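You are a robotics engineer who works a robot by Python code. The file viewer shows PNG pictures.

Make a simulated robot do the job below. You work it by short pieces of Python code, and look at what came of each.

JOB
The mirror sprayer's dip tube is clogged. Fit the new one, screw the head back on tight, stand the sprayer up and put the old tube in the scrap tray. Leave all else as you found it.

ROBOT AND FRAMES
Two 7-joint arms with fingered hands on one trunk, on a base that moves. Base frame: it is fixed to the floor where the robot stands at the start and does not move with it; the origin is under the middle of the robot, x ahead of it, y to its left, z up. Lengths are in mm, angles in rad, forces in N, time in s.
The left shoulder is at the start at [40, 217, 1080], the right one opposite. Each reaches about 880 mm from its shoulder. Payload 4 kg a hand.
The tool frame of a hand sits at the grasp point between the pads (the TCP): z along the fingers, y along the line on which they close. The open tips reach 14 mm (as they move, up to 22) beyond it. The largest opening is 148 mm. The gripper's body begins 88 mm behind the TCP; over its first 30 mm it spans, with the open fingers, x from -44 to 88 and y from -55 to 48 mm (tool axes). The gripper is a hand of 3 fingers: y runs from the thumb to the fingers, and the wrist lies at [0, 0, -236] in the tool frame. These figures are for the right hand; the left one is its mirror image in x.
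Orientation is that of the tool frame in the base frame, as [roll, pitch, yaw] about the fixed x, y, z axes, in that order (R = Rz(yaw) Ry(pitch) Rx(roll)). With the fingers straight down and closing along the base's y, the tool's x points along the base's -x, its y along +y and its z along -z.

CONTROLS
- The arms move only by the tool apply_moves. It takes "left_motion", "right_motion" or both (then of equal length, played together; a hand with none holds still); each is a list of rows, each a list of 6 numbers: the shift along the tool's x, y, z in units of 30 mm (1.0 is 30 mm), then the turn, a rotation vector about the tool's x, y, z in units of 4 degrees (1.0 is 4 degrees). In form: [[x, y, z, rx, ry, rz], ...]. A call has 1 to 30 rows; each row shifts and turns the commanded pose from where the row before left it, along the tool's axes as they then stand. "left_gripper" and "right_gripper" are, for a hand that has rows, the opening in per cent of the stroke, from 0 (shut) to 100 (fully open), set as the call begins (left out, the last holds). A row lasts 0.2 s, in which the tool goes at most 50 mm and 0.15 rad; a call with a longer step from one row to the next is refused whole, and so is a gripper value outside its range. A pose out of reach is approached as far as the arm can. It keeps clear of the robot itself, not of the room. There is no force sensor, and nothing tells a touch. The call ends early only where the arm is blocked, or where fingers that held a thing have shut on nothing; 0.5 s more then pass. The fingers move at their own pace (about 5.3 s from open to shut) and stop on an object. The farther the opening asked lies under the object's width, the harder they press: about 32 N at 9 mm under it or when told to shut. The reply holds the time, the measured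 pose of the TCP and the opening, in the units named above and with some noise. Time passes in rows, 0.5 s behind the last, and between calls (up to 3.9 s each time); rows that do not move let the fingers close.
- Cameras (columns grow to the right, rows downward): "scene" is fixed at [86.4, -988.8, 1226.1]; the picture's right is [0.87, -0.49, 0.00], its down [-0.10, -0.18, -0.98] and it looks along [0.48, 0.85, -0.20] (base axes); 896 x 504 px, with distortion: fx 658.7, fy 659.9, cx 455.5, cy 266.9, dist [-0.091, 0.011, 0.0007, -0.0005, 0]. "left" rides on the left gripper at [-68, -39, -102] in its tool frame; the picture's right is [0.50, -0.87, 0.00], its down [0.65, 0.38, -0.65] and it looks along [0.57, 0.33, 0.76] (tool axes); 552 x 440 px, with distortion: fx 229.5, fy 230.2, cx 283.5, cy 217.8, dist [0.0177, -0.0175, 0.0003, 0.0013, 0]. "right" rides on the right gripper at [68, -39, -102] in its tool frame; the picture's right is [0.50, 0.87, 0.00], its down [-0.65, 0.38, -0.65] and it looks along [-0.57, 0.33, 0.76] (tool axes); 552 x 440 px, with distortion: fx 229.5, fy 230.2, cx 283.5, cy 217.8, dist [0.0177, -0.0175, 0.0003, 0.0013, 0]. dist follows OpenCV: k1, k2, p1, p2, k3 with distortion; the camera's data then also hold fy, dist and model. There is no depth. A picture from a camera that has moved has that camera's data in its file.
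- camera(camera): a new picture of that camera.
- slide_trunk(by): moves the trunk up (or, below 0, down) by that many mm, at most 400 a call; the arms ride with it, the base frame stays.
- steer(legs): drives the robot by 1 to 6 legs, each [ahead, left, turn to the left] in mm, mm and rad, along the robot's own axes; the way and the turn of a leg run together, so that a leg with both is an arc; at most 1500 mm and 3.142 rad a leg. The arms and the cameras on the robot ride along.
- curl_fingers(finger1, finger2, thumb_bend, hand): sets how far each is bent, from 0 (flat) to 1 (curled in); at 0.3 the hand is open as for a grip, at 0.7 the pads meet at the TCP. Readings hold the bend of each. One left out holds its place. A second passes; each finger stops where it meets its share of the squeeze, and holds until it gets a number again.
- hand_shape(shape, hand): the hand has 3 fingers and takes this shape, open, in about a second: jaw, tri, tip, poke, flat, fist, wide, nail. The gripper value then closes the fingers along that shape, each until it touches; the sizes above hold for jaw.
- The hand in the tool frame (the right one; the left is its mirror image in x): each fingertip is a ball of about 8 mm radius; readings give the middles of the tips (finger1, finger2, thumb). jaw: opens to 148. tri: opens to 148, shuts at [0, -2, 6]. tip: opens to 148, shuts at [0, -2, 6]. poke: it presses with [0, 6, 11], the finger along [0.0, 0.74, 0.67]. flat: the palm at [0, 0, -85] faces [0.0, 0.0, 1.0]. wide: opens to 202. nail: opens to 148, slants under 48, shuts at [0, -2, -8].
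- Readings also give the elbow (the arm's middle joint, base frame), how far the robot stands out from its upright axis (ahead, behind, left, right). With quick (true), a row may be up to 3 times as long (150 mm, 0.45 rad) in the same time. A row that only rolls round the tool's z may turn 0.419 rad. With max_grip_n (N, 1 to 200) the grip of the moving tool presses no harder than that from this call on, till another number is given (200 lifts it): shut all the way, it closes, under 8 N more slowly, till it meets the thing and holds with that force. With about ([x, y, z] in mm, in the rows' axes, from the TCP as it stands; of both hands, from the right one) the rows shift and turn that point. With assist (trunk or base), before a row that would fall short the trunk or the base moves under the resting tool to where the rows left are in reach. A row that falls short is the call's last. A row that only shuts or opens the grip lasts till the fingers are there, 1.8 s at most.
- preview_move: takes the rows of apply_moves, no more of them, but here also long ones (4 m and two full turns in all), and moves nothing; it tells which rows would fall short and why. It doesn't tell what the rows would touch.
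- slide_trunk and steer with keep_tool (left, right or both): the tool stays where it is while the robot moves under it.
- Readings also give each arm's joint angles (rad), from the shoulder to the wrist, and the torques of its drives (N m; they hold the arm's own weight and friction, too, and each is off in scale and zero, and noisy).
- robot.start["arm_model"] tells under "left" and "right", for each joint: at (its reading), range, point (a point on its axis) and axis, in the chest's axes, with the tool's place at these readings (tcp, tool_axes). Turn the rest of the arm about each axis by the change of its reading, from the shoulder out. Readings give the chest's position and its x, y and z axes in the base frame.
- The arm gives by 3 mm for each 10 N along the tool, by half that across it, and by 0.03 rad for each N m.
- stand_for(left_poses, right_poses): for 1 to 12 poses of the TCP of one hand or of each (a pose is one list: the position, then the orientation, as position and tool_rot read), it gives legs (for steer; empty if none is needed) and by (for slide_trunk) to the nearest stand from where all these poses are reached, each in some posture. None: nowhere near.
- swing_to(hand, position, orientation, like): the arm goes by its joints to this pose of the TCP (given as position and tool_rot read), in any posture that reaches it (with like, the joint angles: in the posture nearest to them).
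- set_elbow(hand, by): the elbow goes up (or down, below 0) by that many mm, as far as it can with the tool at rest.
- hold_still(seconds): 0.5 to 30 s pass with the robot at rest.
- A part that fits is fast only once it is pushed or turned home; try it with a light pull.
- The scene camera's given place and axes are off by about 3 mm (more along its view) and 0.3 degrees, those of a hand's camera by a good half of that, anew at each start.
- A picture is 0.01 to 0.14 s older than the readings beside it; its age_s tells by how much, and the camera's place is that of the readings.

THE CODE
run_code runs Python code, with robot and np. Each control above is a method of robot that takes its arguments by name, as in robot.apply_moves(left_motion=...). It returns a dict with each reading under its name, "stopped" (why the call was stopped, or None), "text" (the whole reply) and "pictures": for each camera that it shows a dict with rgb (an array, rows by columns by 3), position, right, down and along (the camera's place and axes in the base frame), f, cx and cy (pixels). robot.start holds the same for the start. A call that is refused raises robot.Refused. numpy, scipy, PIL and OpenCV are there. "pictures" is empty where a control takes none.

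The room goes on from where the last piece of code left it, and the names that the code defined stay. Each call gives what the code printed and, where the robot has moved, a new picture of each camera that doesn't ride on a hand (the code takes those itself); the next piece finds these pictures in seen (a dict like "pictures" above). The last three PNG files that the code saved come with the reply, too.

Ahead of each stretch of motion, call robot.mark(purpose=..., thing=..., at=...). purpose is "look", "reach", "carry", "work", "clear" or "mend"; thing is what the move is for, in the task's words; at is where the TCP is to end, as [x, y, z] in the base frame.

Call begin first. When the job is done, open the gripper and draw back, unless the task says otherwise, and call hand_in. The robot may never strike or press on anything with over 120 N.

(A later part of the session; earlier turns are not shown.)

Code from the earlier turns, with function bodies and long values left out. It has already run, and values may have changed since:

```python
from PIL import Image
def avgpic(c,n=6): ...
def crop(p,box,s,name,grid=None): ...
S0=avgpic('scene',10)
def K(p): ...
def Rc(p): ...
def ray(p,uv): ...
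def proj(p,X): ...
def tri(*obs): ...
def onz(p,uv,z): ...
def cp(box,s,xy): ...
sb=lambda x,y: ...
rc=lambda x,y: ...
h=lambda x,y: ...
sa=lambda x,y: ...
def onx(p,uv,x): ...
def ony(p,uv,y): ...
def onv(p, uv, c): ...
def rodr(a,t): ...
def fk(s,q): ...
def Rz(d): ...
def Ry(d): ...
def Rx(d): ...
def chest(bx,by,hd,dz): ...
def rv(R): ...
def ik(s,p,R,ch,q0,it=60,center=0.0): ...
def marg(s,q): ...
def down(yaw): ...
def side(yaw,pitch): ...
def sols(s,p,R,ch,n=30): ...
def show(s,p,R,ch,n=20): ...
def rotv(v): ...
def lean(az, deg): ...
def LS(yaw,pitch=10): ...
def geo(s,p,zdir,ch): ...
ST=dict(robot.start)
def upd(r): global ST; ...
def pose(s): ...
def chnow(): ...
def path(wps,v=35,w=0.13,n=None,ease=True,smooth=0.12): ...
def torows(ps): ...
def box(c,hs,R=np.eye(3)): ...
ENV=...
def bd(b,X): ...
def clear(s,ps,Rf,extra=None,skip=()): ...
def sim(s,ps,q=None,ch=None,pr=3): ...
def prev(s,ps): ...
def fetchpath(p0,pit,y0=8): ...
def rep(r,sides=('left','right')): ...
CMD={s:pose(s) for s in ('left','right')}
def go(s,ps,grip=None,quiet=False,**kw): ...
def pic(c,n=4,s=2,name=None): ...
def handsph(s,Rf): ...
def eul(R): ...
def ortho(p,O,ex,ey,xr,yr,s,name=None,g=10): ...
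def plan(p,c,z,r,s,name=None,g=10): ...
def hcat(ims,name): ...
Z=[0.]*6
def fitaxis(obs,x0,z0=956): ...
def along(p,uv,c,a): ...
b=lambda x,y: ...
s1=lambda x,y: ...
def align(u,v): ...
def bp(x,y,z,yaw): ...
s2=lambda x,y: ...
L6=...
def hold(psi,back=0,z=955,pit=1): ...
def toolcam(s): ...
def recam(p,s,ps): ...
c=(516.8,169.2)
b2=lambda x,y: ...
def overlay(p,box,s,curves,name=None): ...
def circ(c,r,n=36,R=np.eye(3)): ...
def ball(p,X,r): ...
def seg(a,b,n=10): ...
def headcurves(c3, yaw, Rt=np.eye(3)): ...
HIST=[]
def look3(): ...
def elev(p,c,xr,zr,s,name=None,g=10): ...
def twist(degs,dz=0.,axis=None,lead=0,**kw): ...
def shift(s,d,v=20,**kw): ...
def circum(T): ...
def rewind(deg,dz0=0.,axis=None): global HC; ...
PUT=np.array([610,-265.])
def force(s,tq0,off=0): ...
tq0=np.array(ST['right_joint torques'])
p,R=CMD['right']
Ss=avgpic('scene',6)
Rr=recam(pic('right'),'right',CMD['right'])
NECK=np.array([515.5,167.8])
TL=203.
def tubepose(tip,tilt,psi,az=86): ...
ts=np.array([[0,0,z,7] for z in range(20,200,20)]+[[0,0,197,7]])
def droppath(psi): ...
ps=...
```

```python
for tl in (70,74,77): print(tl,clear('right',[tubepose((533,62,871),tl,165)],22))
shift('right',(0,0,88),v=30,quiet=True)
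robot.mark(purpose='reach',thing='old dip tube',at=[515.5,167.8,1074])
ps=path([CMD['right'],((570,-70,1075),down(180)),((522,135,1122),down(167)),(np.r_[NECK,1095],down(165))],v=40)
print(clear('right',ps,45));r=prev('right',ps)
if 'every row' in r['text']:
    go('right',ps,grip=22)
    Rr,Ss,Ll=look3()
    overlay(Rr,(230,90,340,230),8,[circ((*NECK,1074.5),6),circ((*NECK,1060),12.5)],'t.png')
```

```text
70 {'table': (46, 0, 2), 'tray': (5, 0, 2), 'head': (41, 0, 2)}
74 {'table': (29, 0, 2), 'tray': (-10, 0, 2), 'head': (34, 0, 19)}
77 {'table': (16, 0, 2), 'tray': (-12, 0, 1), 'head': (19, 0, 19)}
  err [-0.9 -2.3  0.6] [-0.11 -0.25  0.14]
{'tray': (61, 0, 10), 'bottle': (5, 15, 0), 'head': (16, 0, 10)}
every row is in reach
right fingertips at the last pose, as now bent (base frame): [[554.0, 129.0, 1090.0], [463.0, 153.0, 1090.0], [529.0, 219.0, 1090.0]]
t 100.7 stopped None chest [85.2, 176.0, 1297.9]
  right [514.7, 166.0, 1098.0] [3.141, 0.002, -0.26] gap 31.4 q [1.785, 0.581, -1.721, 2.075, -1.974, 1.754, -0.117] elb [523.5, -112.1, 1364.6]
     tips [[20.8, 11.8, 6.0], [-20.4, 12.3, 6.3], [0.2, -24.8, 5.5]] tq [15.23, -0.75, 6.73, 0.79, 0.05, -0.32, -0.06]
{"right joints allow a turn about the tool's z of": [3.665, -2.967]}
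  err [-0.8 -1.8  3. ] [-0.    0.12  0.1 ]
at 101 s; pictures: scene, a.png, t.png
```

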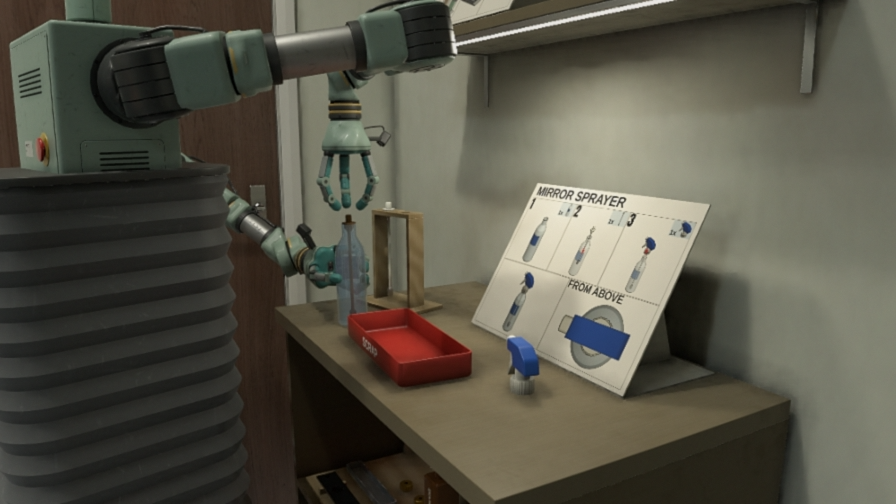

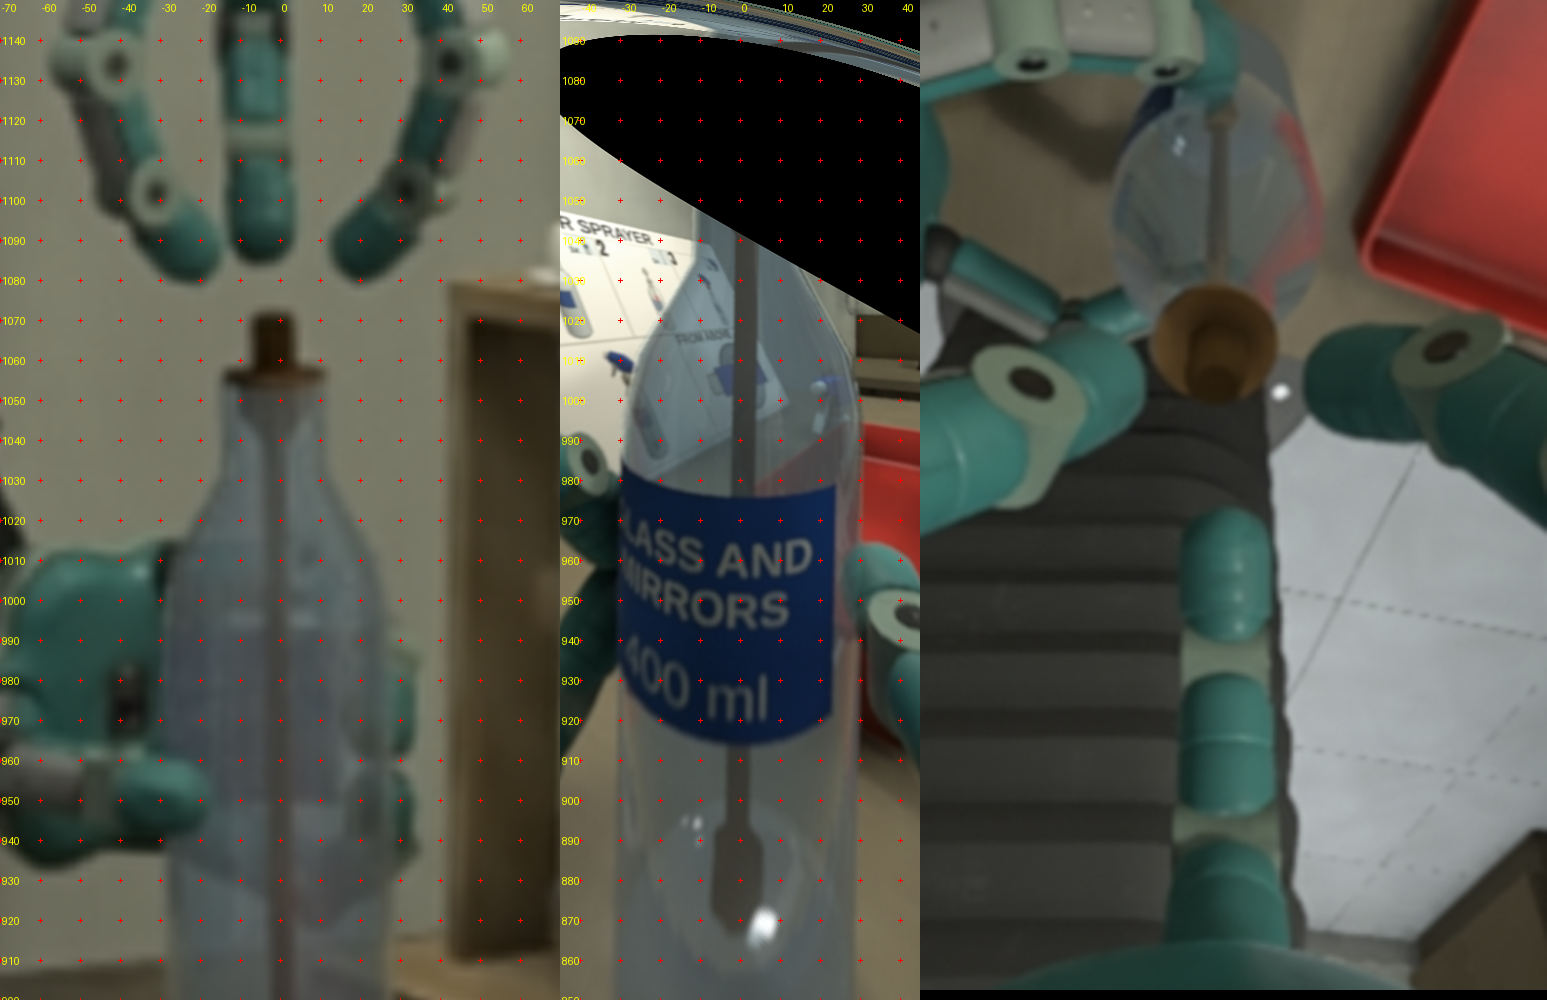

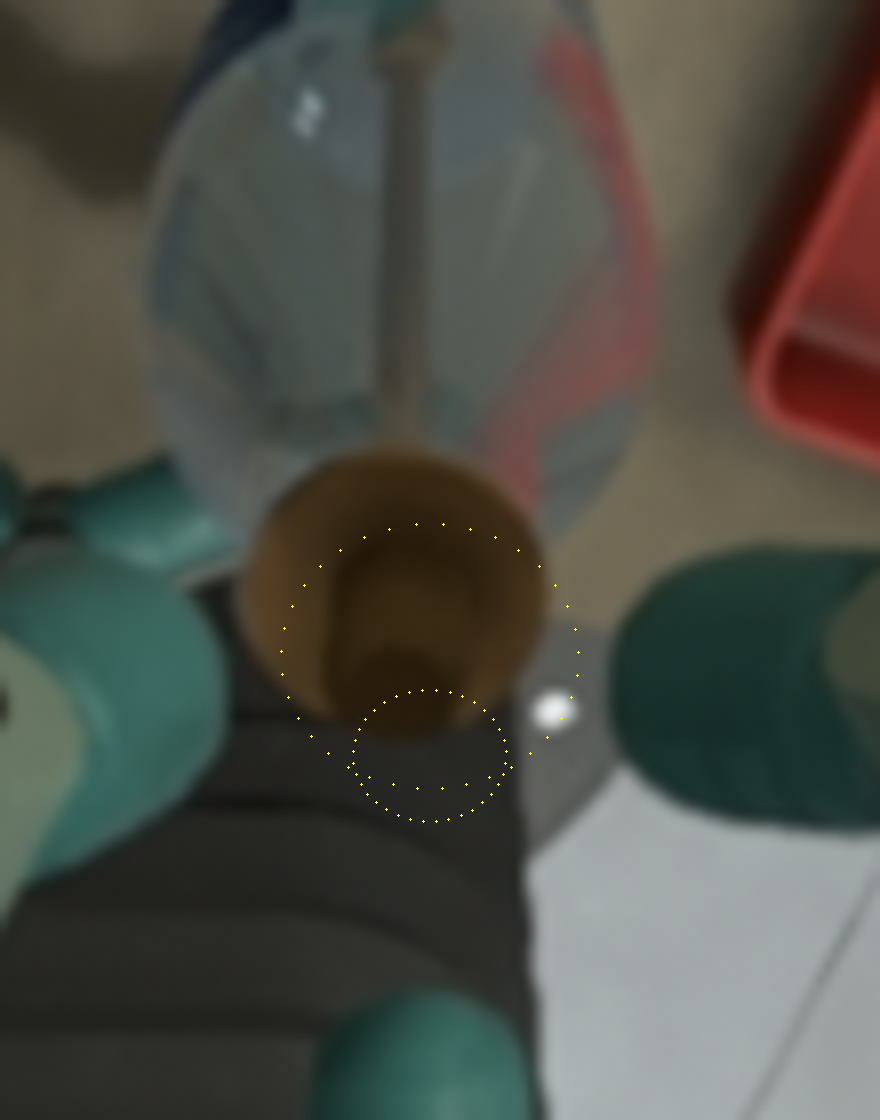

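```python
CMD['right']=(CMD['right'][0]+[-1,-2.2,2],CMD['right'][1]);NECK=np.array([516,167.8])
go('right',path([CMD['right'],(np.r_[NECK,1086],down(165)),(np.r_[NECK,1073.8],down(165))],v=9),quiet=True)
r=rep(robot.apply_moves(right_motion=[Z],right_gripper=0),('right',))
look3();Image.open('a.png').save('b.png');OLDSEAT=HIST[-1]
tq0=np.array(ST['right_joint torques']);tl0=np.array(ST['left_joint torques'])
robot.mark(purpose='work',thing='old dip tube: pull out',at=[516,168,1275])
shift('right',(0,0,15),v=5);print(force('right',tq0),force('left',tl0))
look3();
```

```text
err [ 2.2  0.5 -1.1] [-0.    0.12  0.1 ]
t 103.6 stopped None chest [85.3, 176.0, 1297.9]
  right [518.1, 168.3, 1072.8] [3.141, 0.002, -0.26] gap 8.6 q [1.74, 0.574, -1.744, 2.068, -2.016, 1.723, -0.099] elb [527.9, -108.2, 1345.1]
     tips [[9.2, 4.9, 4.6], [-10.3, 6.3, 4.8], [0.3, -8.5, 5.9]] tq [15.7, -1.0, 7.05, 0.86, 0.11, -0.24, -0.09]
{"right joints allow a turn about the tool's z of": [3.665, -2.967]}
t 105.0 stopped None chest [85.2, 176.0, 1297.9]
  right [515.9, 169.4, 1086.6] [3.141, 0.002, -0.26] gap 8.6 q [1.766, 0.574, -1.731, 2.068, -1.991, 1.74, -0.11] elb [530.0, -110.1, 1354.7]
     tips [[9.2, 4.9, 4.6], [-10.3, 6.3, 4.8], [0.3, -8.5, 5.9]] tq [16.34, -0.75, 7.2, 0.42, 0.16, -0.16, -0.1]
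{"right joints allow a turn about the tool's z of": [3.665, -2.967]}
  err [-0.1  1.6 -2.2] [-0.    0.12  0.1 ]
[-0.136  0.576 -1.432] [ 0.495 -0.098  0.201]
at 105 s; pictures: scene, b.png, t.png, a.png
```

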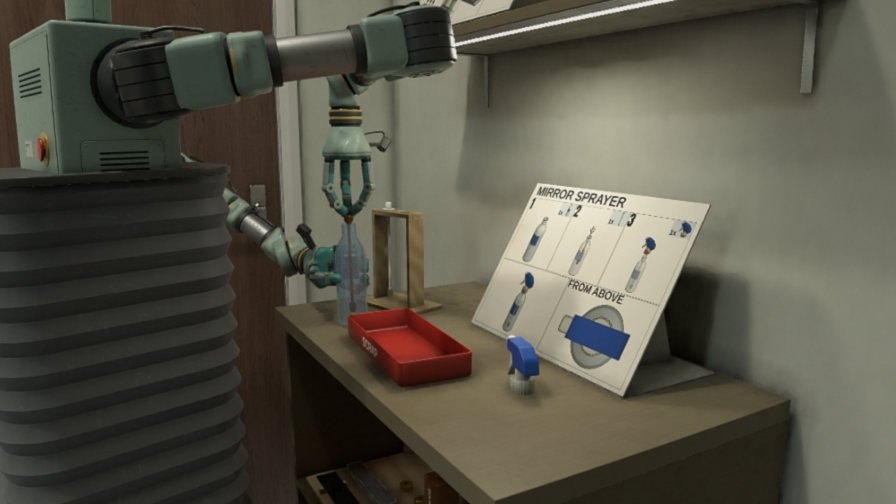

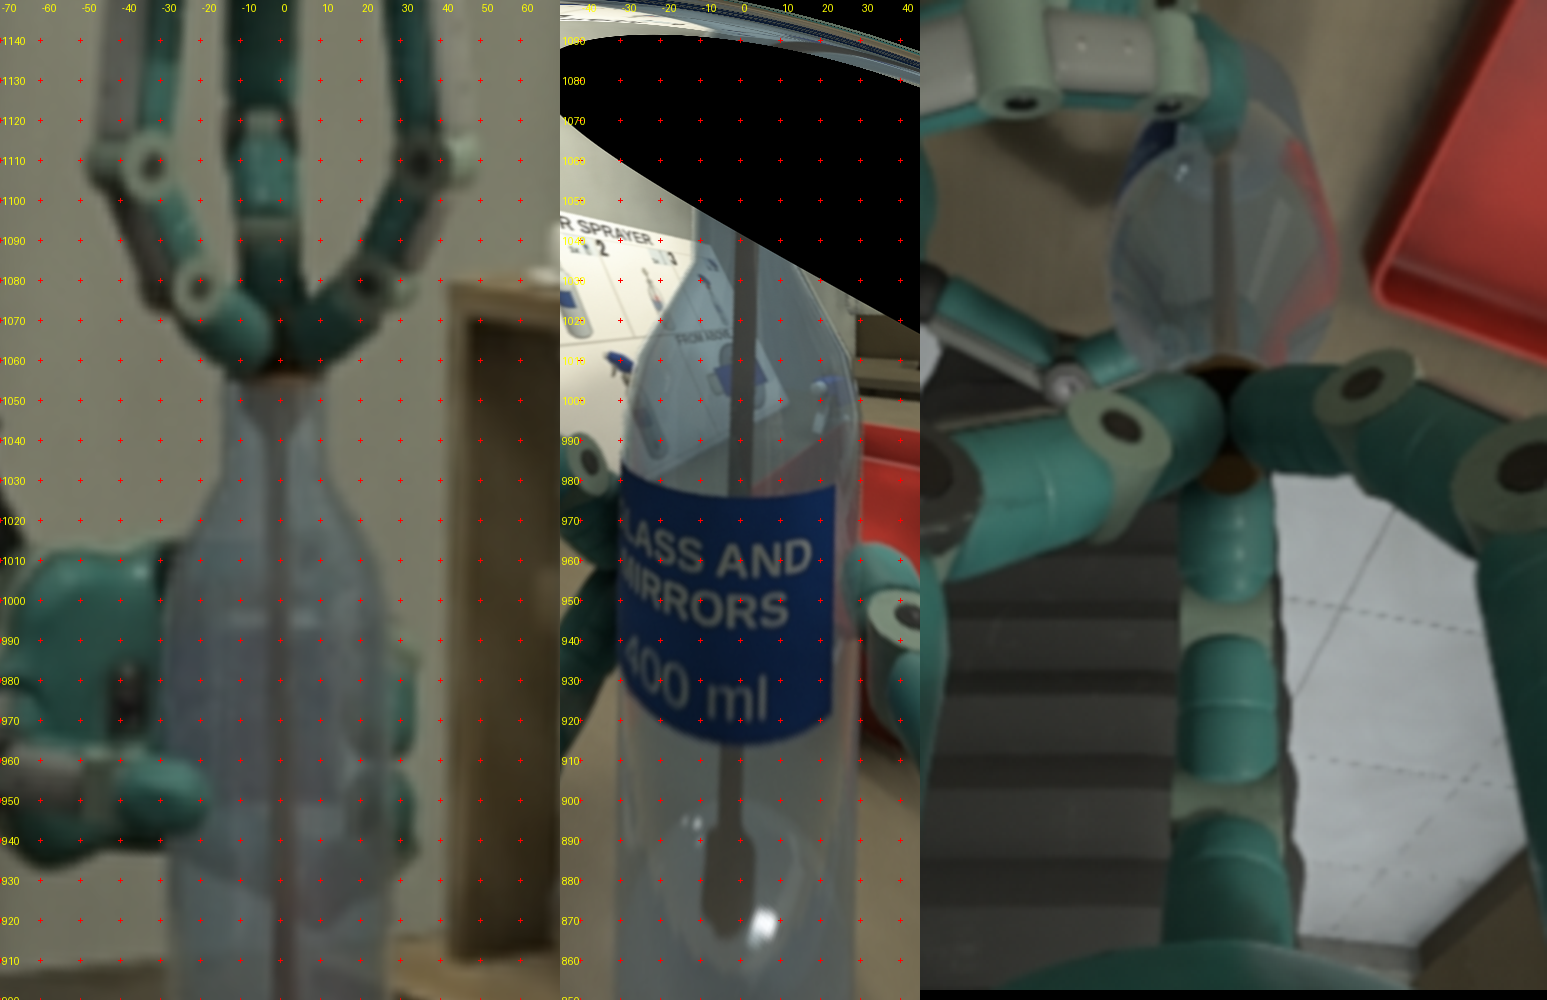

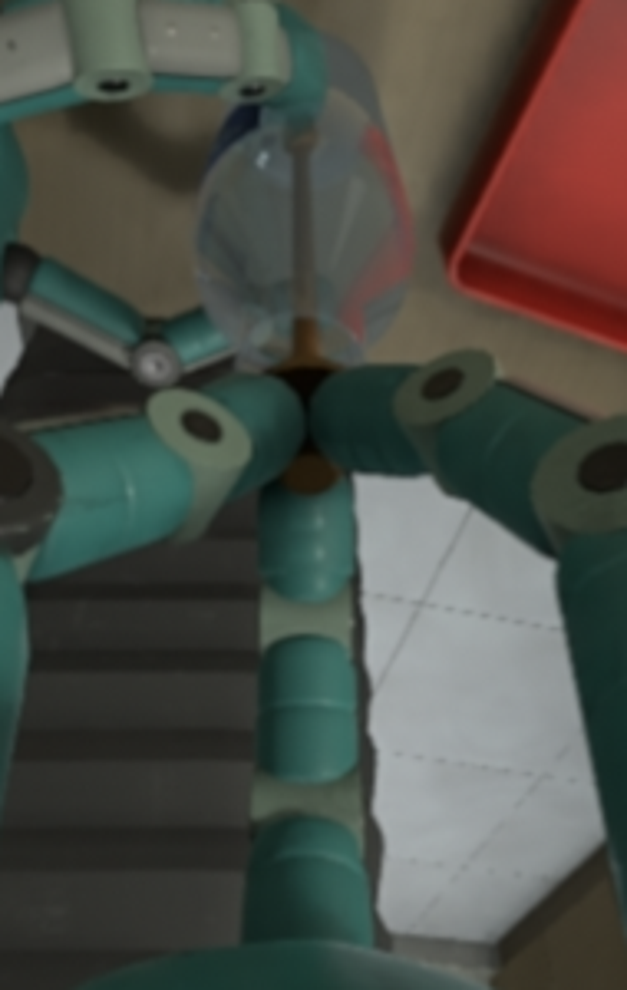

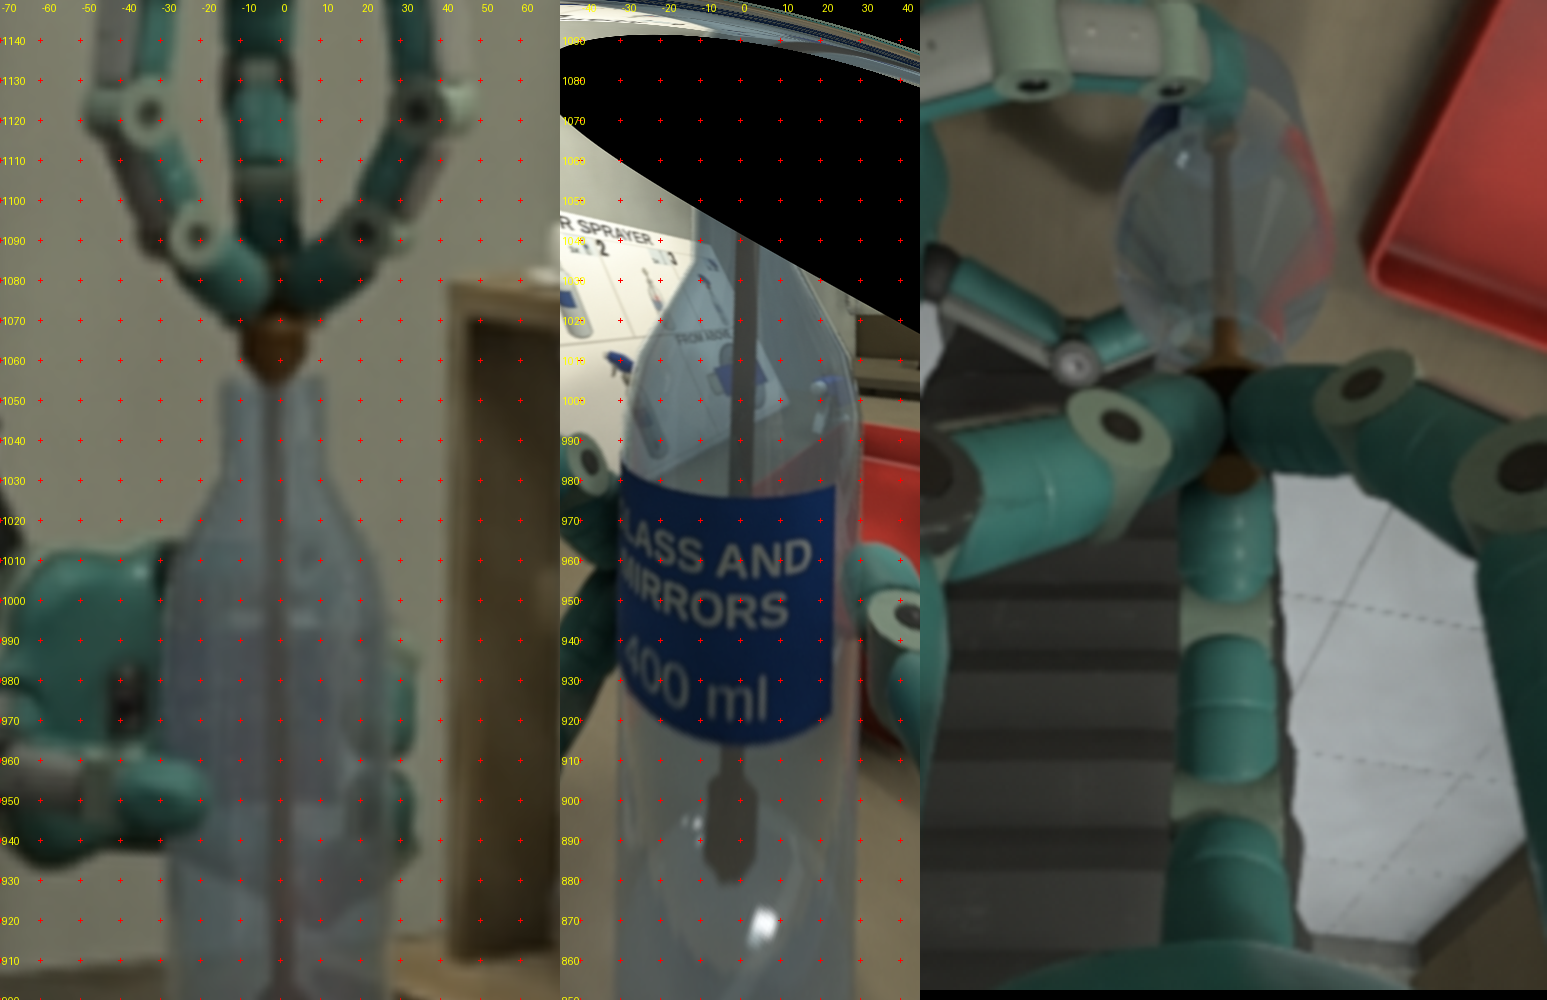

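```python
p,R=CMD['right']
ps=path([(p,R),(p+[-2.6,-.7,120],R),(p+[-3.3,-.8,186],R)],v=22);r=prev('right',ps)
go('right',ps)
Rr,Ss,Ll=look3();OLDOUT=HIST[-1];OLDOUTPOSE=CMD['right']
hcat([elev(Ss,c,(-40,40),(1020,1120),8,g=5),crop(Rr,(245,50,325,150),8,'t.png',10)],'t.png')
```

```text
every row is in reach
right fingertips at the last pose, as now bent (base frame): [[521.0, 162.0, 1269.0], [502.0, 166.0, 1269.0], [516.0, 177.0, 1269.0]]
t 107.7 stopped None chest [85.1, 176.0, 1297.9]
  right [513.7, 169.2, 1275.2] [3.141, 0.002, -0.26] gap 8.2 q [2.133, 0.539, -1.627, 1.854, -1.73, 2.039, -0.407] elb [484.8, -108.0, 1471.7]
     tips [[9.2, 4.9, 4.6], [-10.3, 6.3, 4.8], [0.3, -8.5, 5.9]] tq [15.37, -2.18, 6.21, -1.58, 0.06, -0.2, -0.1]
{"right joints allow a turn about the tool's z of": [3.491, -2.443]}
  err [1.  2.2 0.4] [-0.    0.12  0.1 ]
at 108 s; pictures: scene, a.png, t.png
```

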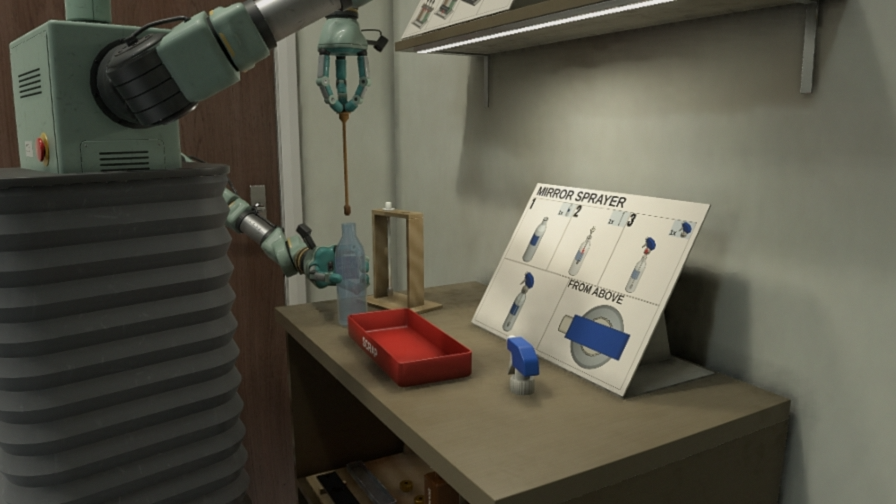

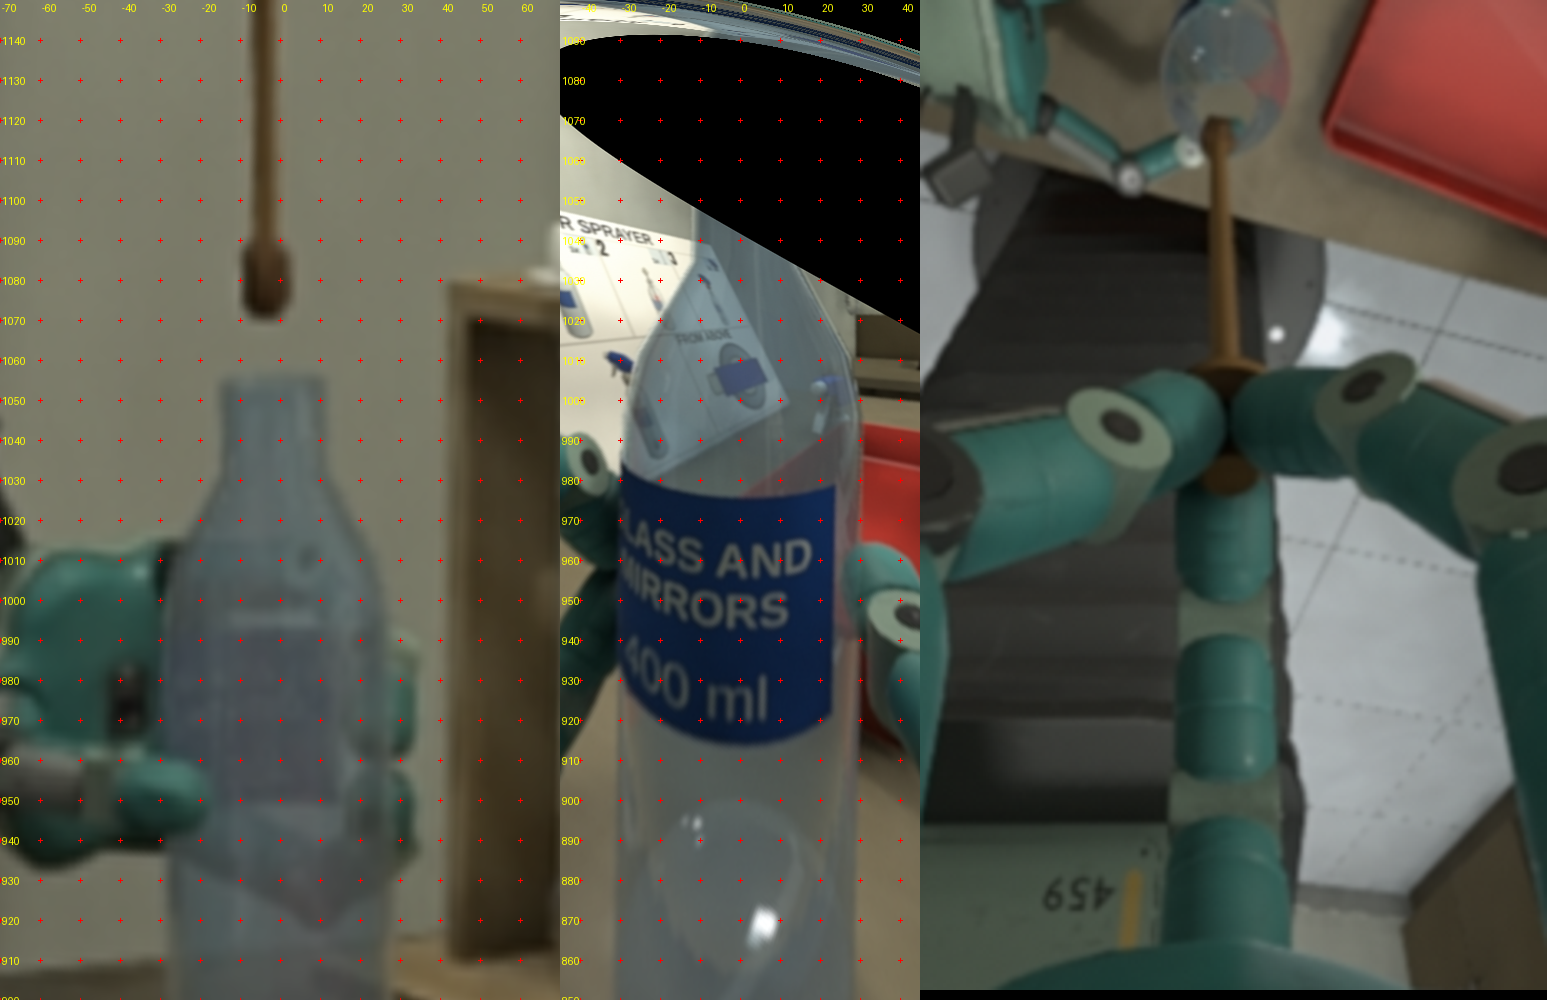

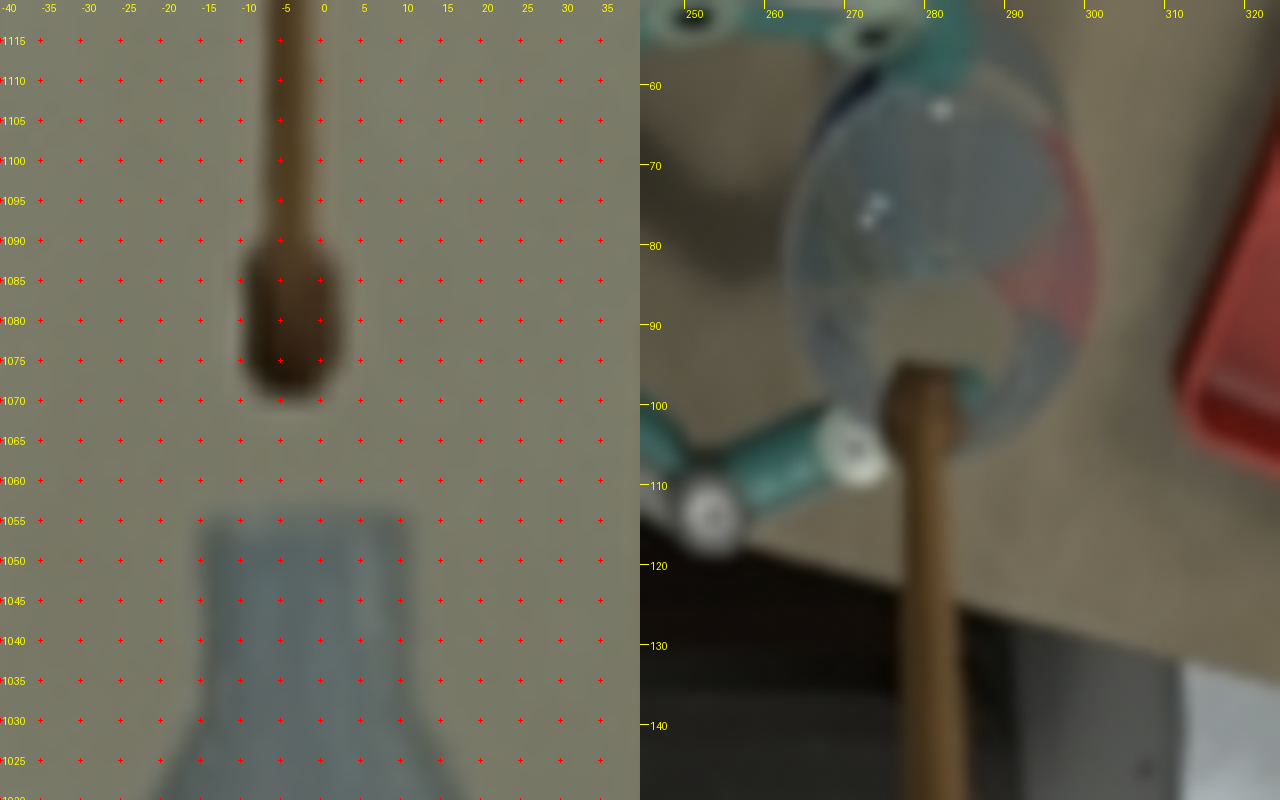

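```python
ENV['bottle']=box((516,169,959),(29,29,99))
wp=[CMD['right'],tubepose((520,80,1072),8,166),tubepose((528,48,975),36,169),tubepose((532,56,900),61,172),tubepose((533,63,875),69.5,172)]
ps=path(wp,v=38,w=.125);print(len(ps),ps[-1][0],clear('right',ps,12),clear('right',ps,12,ts,skip=('tray',)),clear('right',ps[-1:],24));r=prev('right',ps)
robot.mark(purpose='carry',thing='old dip tube to the scrap tray',at=[float(v) for v in ps[-1][0]])
if 'every row' in r['text']:
    go('right',ps)
    Ss=avgpic('scene',6);Rr=recam(pic('right'),'right',CMD['right']);Ll=recam(avgpic('left'),'left',CMD['left'])
    crop(Ss,(320,250,560,420),5,'a.png')
```

```text
17 [ 519.736 -126.681  946.092] {'table': (58, 16, 2), 'tray': (17, 16, 2), 'head': (39, 16, 2)} {'table': (11, 16, 30), 'bottle': (12, 0, 30), 'head': (39, 16, 2)} {'table': (58, 0, 2), 'tray': (17, 0, 2), 'head': (39, 0, 2)}
every row is in reach
right fingertips at the last pose, as now bent (base frame): [[529.0, -123.0, 938.0], [510.0, -121.0, 939.0], [521.0, -117.0, 952.0]]
t 111.5 stopped None chest [83.6, 172.4, 1299.4]
  right [520.0, -123.8, 944.6] [-1.932, 0.064, -0.093] gap 8.2 q [1.161, 1.421, -2.107, 1.424, -0.243, 1.3, -2.758] elb [332.0, -350.8, 1252.8]
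     tips [[9.2, 4.9, 4.6], [-9.9, 5.3, 4.8], [0.3, -8.5, 5.9]] tq [6.93, 6.3, 4.86, 1.04, 0.52, 0.42, -0.02]
{"right joints allow a turn about the tool's z of": [5.76, -0.175]}
  err [ 0.3  2.9 -1.5] [-0.16 -0.07  0.08]
at 111 s; pictures: scene, right.png, a.png
```

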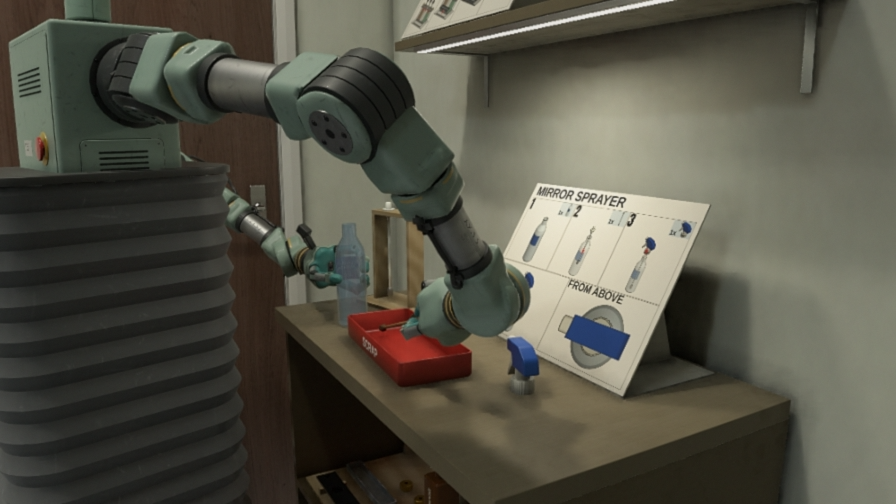

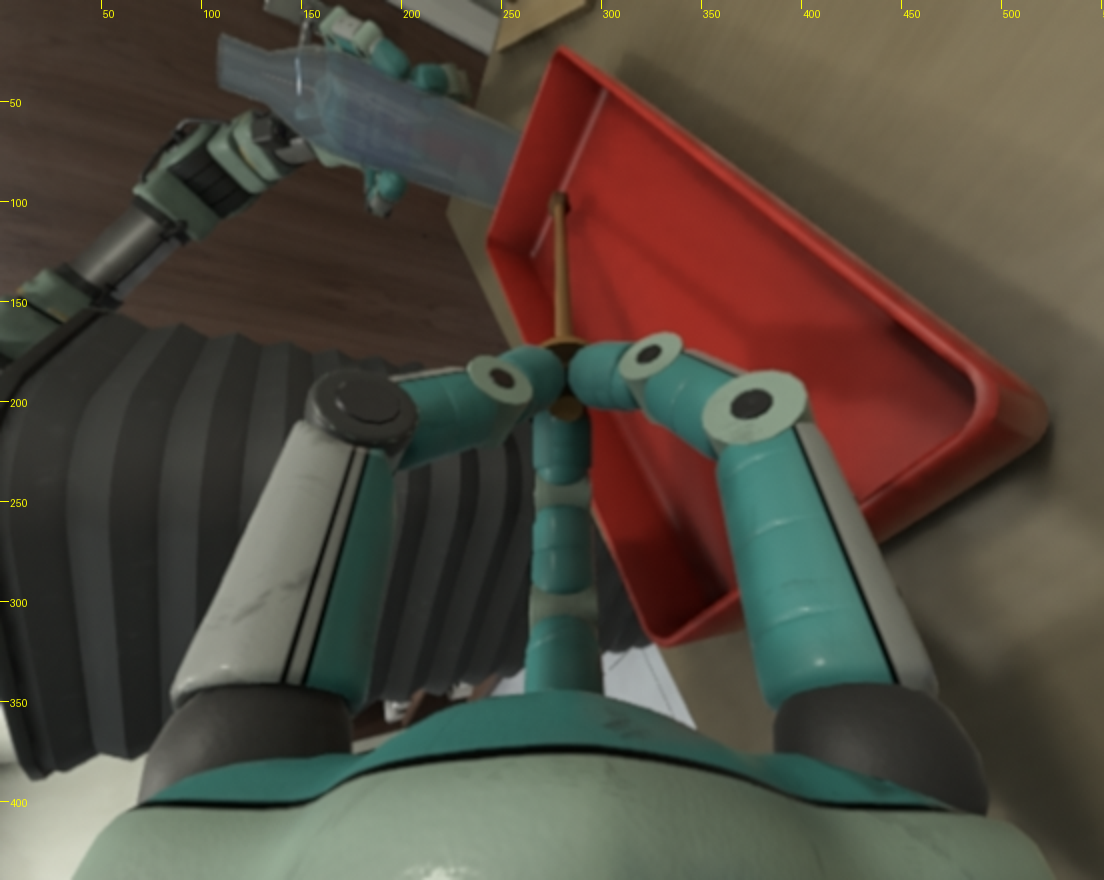

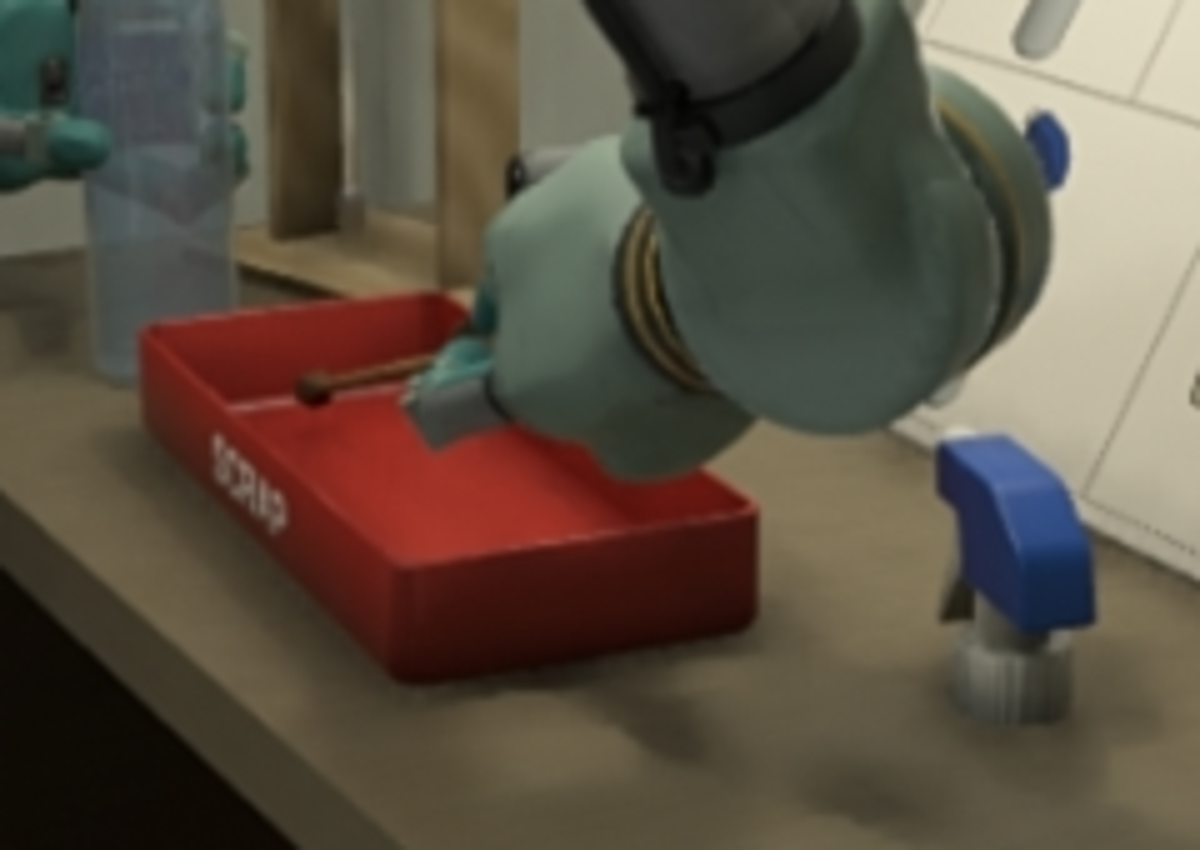

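```python
tp=tubepose((533,64,871.5),71.5,172);print(clear('right',[tp],24))
go('right',path([CMD['right'],tp],v=5),quiet=True)
robot.mark(purpose='clear',thing='old dip tube',at=[540,-40,1080])
r=rep(robot.apply_moves(right_motion=[Z],right_gripper=24),('right',))
Ss=avgpic('scene',6);Rr=recam(pic('right'),'right',CMD['right'])
crop(Ss,(320,250,560,420),5,'a.png')
NEW=np.array([642,272.5])
for psi in (165,120,90):
    ps=path([CMD['right'],((535,-70,1040),lean(266,45)@down(165)),((600,150,1140),lean(266,8)@down(psi+5)),(np.r_[NEW,1105],down(psi))],v=40)
    print(psi,len(ps),clear('right',ps[1:],25));q=sim('right',ps,pr=20)
    ps=path([(np.r_[NEW,1080],down(psi)),(np.r_[NEW,1285],down(psi))]);print(clear('right',ps[1:],12));sim('right',ps,q,pr=20)
```

```text
{'table': (46, 0, 2), 'tray': (5, 0, 2), 'head': (39, 0, 2)}
  err [ 0.8  1.  -1.8] [-0.01  0.28  0.06]
t 115.2 stopped None chest [83.7, 172.6, 1299.4]
  right [520.0, -125.7, 933.9] [-1.897, 0.071, -0.094] gap 35.2 q [1.023, 1.384, -2.007, 1.351, -0.229, 1.379, -2.824] elb [337.2, -346.2, 1240.6]
     tips [[22.1, 12.5, 6.4], [-22.7, 12.7, 6.7], [0.0, -25.9, 5.1]] tq [7.2, 8.16, 4.87, 1.19, 0.6, 0.41, -0.06]
{"right joints allow a turn about the tool's z of": [5.934, -0.175]}
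165 17 {'table': (60, 0, 2), 'shelf': (26, 15, 18), 'stand': (29, 15, 0), 'spigot': (12, 15, 0), 'tray': (19, 0, 2), 'bottle': (70, 10, 5), 'head': (40, 0, 2)}
0 [ 0.95  1.38 -1.91  1.34 -0.26  1.38 -2.8 ] m 0.2 e 0.0 elb [ 336. -351. 1234.]
16 [ 1.72  0.22 -1.72  1.26 -1.97  1.83 -0.6 ] m 0.62 e 0.0 elb [ 535.   15. 1351.]
{'shelf': (-21, 7, 19), 'stand': (17, 0, 0), 'spigot': (0, 0, 0)}
0 [ 1.69  0.22 -1.74  1.27 -1.97  1.78 -0.57] m 0.62 e 0.0 elb [ 536.   15. 1338.]
8 [ 2.09  0.11 -1.87  0.97 -1.72  2.08 -0.94] m 0.51 e 0.0 elb [ 489.   44. 1474.]
120 18 {'table': (60, 0, 2), 'shelf': (26, 16, 18), 'stand': (29, 16, 0), 'spigot': (13, 16, 5), 'tray': (19, 0, 2), 'bottle': (69, 10, 5), 'head': (40, 0, 2)}
0 [ 0.95  1.38 -1.91  1.34 -0.26  1.38 -2.8 ] m 0.2 e 0.0 elb [ 336. -351. 1234.]
17 [ 1.72  0.22 -1.7   1.26 -1.99  1.85  0.18] m 0.63 e 0.0 elb [ 535.   15. 1349.]
{'shelf': (-21, 7, 19), 'stand': (17, 0, 0), 'spigot': (0, 0, 5)}
0 [ 1.68  0.22 -1.73  1.27 -1.98  1.79  0.21] m 0.63 e 0.0 elb [ 536.   15. 1336.]
8 [ 2.09  0.11 -1.86  0.97 -1.73  2.08 -0.15] m 0.51 e 0.0 elb [ 489.   44. 1473.]
90 21 {'table': (61, 0, 2), 'shelf': (26, 19, 18), 'stand': (29, 19, 0), 'spigot': (12, 19, 5), 'tray': (20, 0, 2), 'bottle': (71, 13, 5), 'head': (41, 0, 2)}
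0 [ 0.95  1.38 -1.91  1.34 -0.26  1.38 -2.8 ] m 0.2 e 0.0 elb [ 336. -351. 1234.]
20 [ 1.71  0.22 -1.7   1.26 -2.    1.85  0.7 ] m 0.63 e 0.0 elb [ 535.   14. 1348.]
{'shelf': (9, 7, 19), 'stand': (17, 0, 0), 'spigot': (0, 0, 0)}
0 [ 1.68  0.23 -1.72  1.27 -1.99  1.79  0.73] m 0.63 e 0.0 elb [ 537.   15. 1335.]
8 [ 2.09  0.11 -1.86  0.97 -1.73  2.08  0.37] m 0.51 e 0.0 elb [ 489.   44. 1473.]
at 115 s; pictures: scene, right.png, a.png
```

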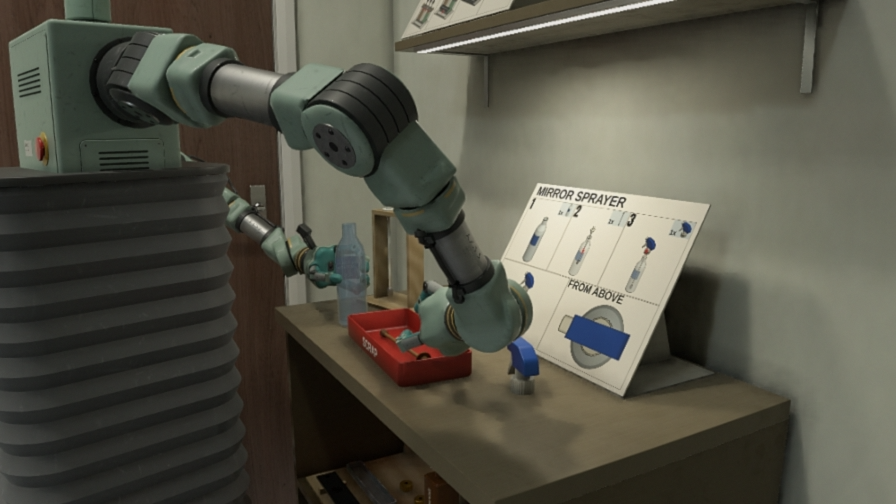

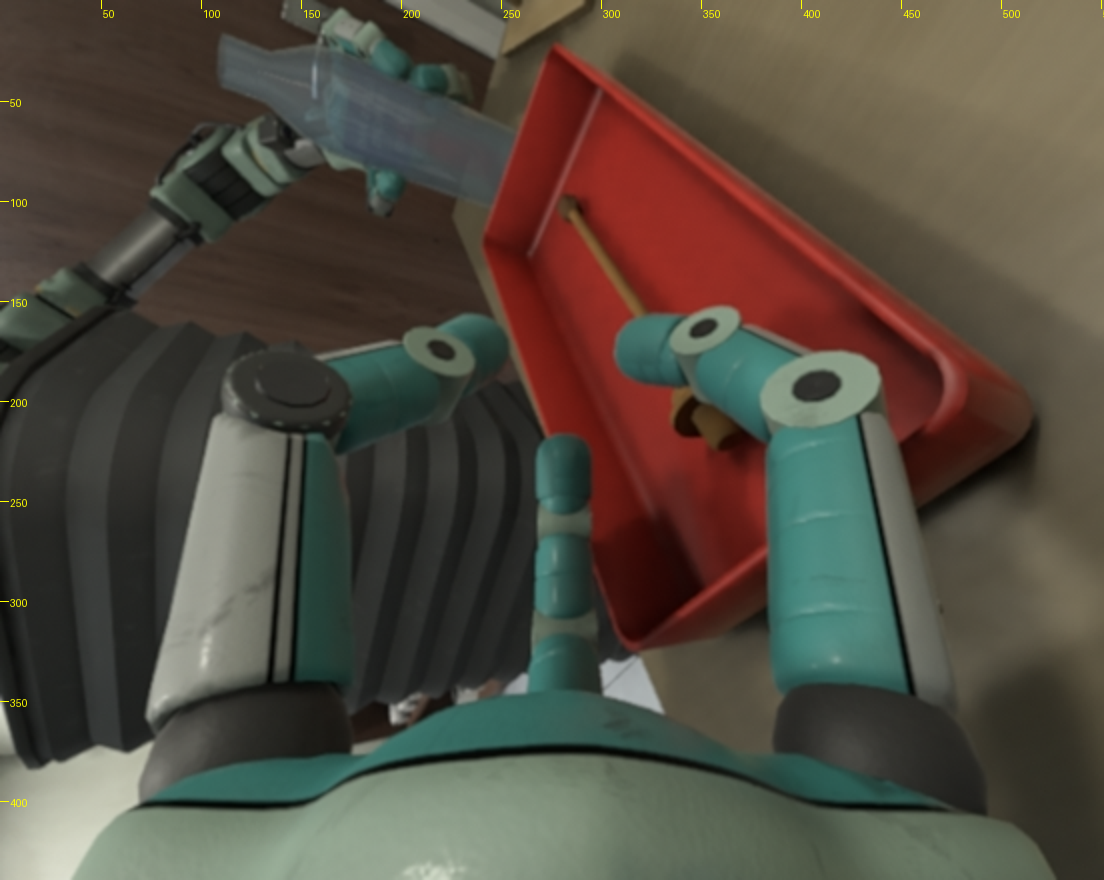

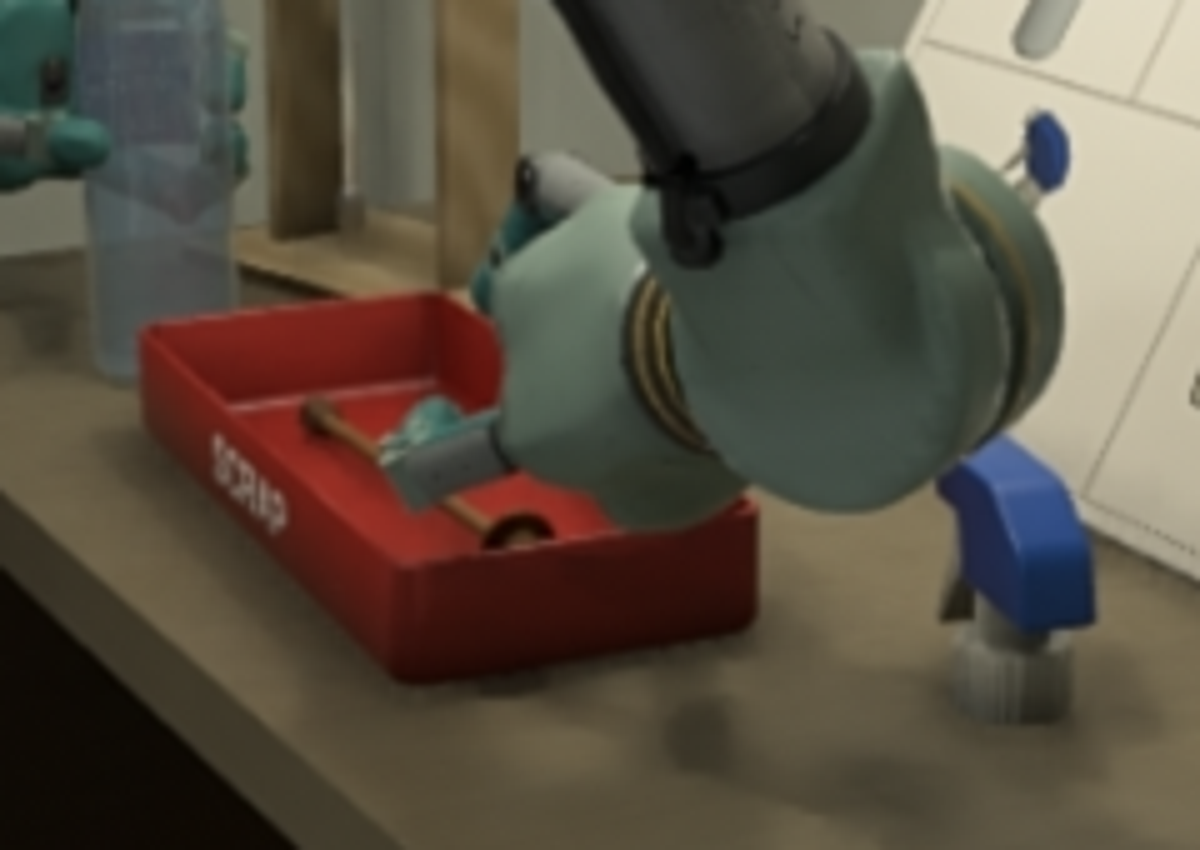

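```python
Xb=tri((S0,h(1612,186)),(L6,h(231,108)));Xt=tri((S0,h(1625,8)),(L6,h(135,94)));print(Xb,Xt)
print(onz(S0,h(791,101),Xt[0][2]+4),onz(S0,h(1200,8),Xt[0][2]+4))
CMD['right']=(CMD['right'][0]+[.6,1.6,-1.2],CMD['right'][1])
ps=path([CMD['right'],((530,-85,1030),lean(266,50)@down(180)),((585,120,1135),lean(266,12)@down(232)),((634,255,1128),down(252)),(np.r_[NEW,1103],down(255))],v=40,w=.14)
print(len(ps),clear('right',ps[1:],25));q=sim('right',ps,pr=4);r=prev('right',ps)
robot.mark(purpose='reach',thing='new dip tube',at=[642,272.5,1080])
if 'every row' in r['text']:
    go('right',ps)
    Ss=avgpic('scene',6);Rr=recam(avgpic('right'),'right',CMD['right'])
    hcat([elev(Ss,NEW,(-45,45),(1030,1130),8,g=5),overlay(Rr,(230,100,340,220),6.6,[circ((*NEW,1080.5),6),circ((*NEW,1066),12.5)])],'a.png')
```

```text
(array([ 924.236, -457.817, 1280.562]), [0.6, 0.6]) (array([ 926.942, -457.016, 1394.007]), [0.9, 0.9])
[ 707.348  368.376 1398.007] [ 722.454 -270.32  1398.007]
19 {'table': (62, 0, 2), 'shelf': (23, 16, 18), 'stand': (27, 17, 5), 'spigot': (10, 17, 0), 'tray': (21, 0, 2), 'bottle': (68, 12, 10), 'head': (40, 0, 2)}
0 [ 0.95  1.38 -1.91  1.34 -0.25  1.38 -2.8 ] m 0.2 e 0.0 elb [ 337. -350. 1233.]
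4 [ 1.1   1.6  -1.5   1.89 -1.    0.99 -1.81] m 0.63 e 0.001 elb [ 287. -377. 1292.]
8 [ 1.3   1.32 -1.24  2.03 -1.66  1.46 -1.54] m 0.49 e 0.0 elb [ 376. -334. 1277.]
12 [ 1.62  0.86 -1.42  1.94 -1.99  1.81 -1.64] m 0.57 e 0.0 elb [ 492. -210. 1316.]
16 [ 1.78  0.31 -1.72  1.39 -1.92  1.83 -2.05] m 0.71 e 0.0 elb [ 534.  -19. 1371.]
18 [ 1.76  0.22 -1.79  1.26 -1.88  1.76 -2.15] m 0.62 e 0.0 elb [ 533.   16. 1362.]
every row is in reach
right fingertips at the last pose, as now bent (base frame): [[660.0, 291.0, 1097.0], [649.0, 247.0, 1097.0], [617.0, 279.0, 1097.0]]
t 119.9 stopped None chest [84.8, 176.3, 1298.2]
  right [641.9, 272.9, 1102.3] [-3.14, 0.001, 1.31] gap 35.2 q [1.792, 0.232, -1.829, 1.306, -1.836, 1.721, -2.119] elb [531.9, 13.9, 1371.5]
     tips [[22.1, 12.5, 6.4], [-22.7, 12.7, 6.7], [0.0, -25.9, 5.1]] tq [19.97, 0.17, 6.99, 0.02, 0.09, -0.25, 0.0]
{"right joints allow a turn about the tool's z of": [5.585, -0.873]}
  err [-0.1  0.4 -0.7] [-0.03  0.1   0.06]
at 120 s; pictures: scene, a.png
```

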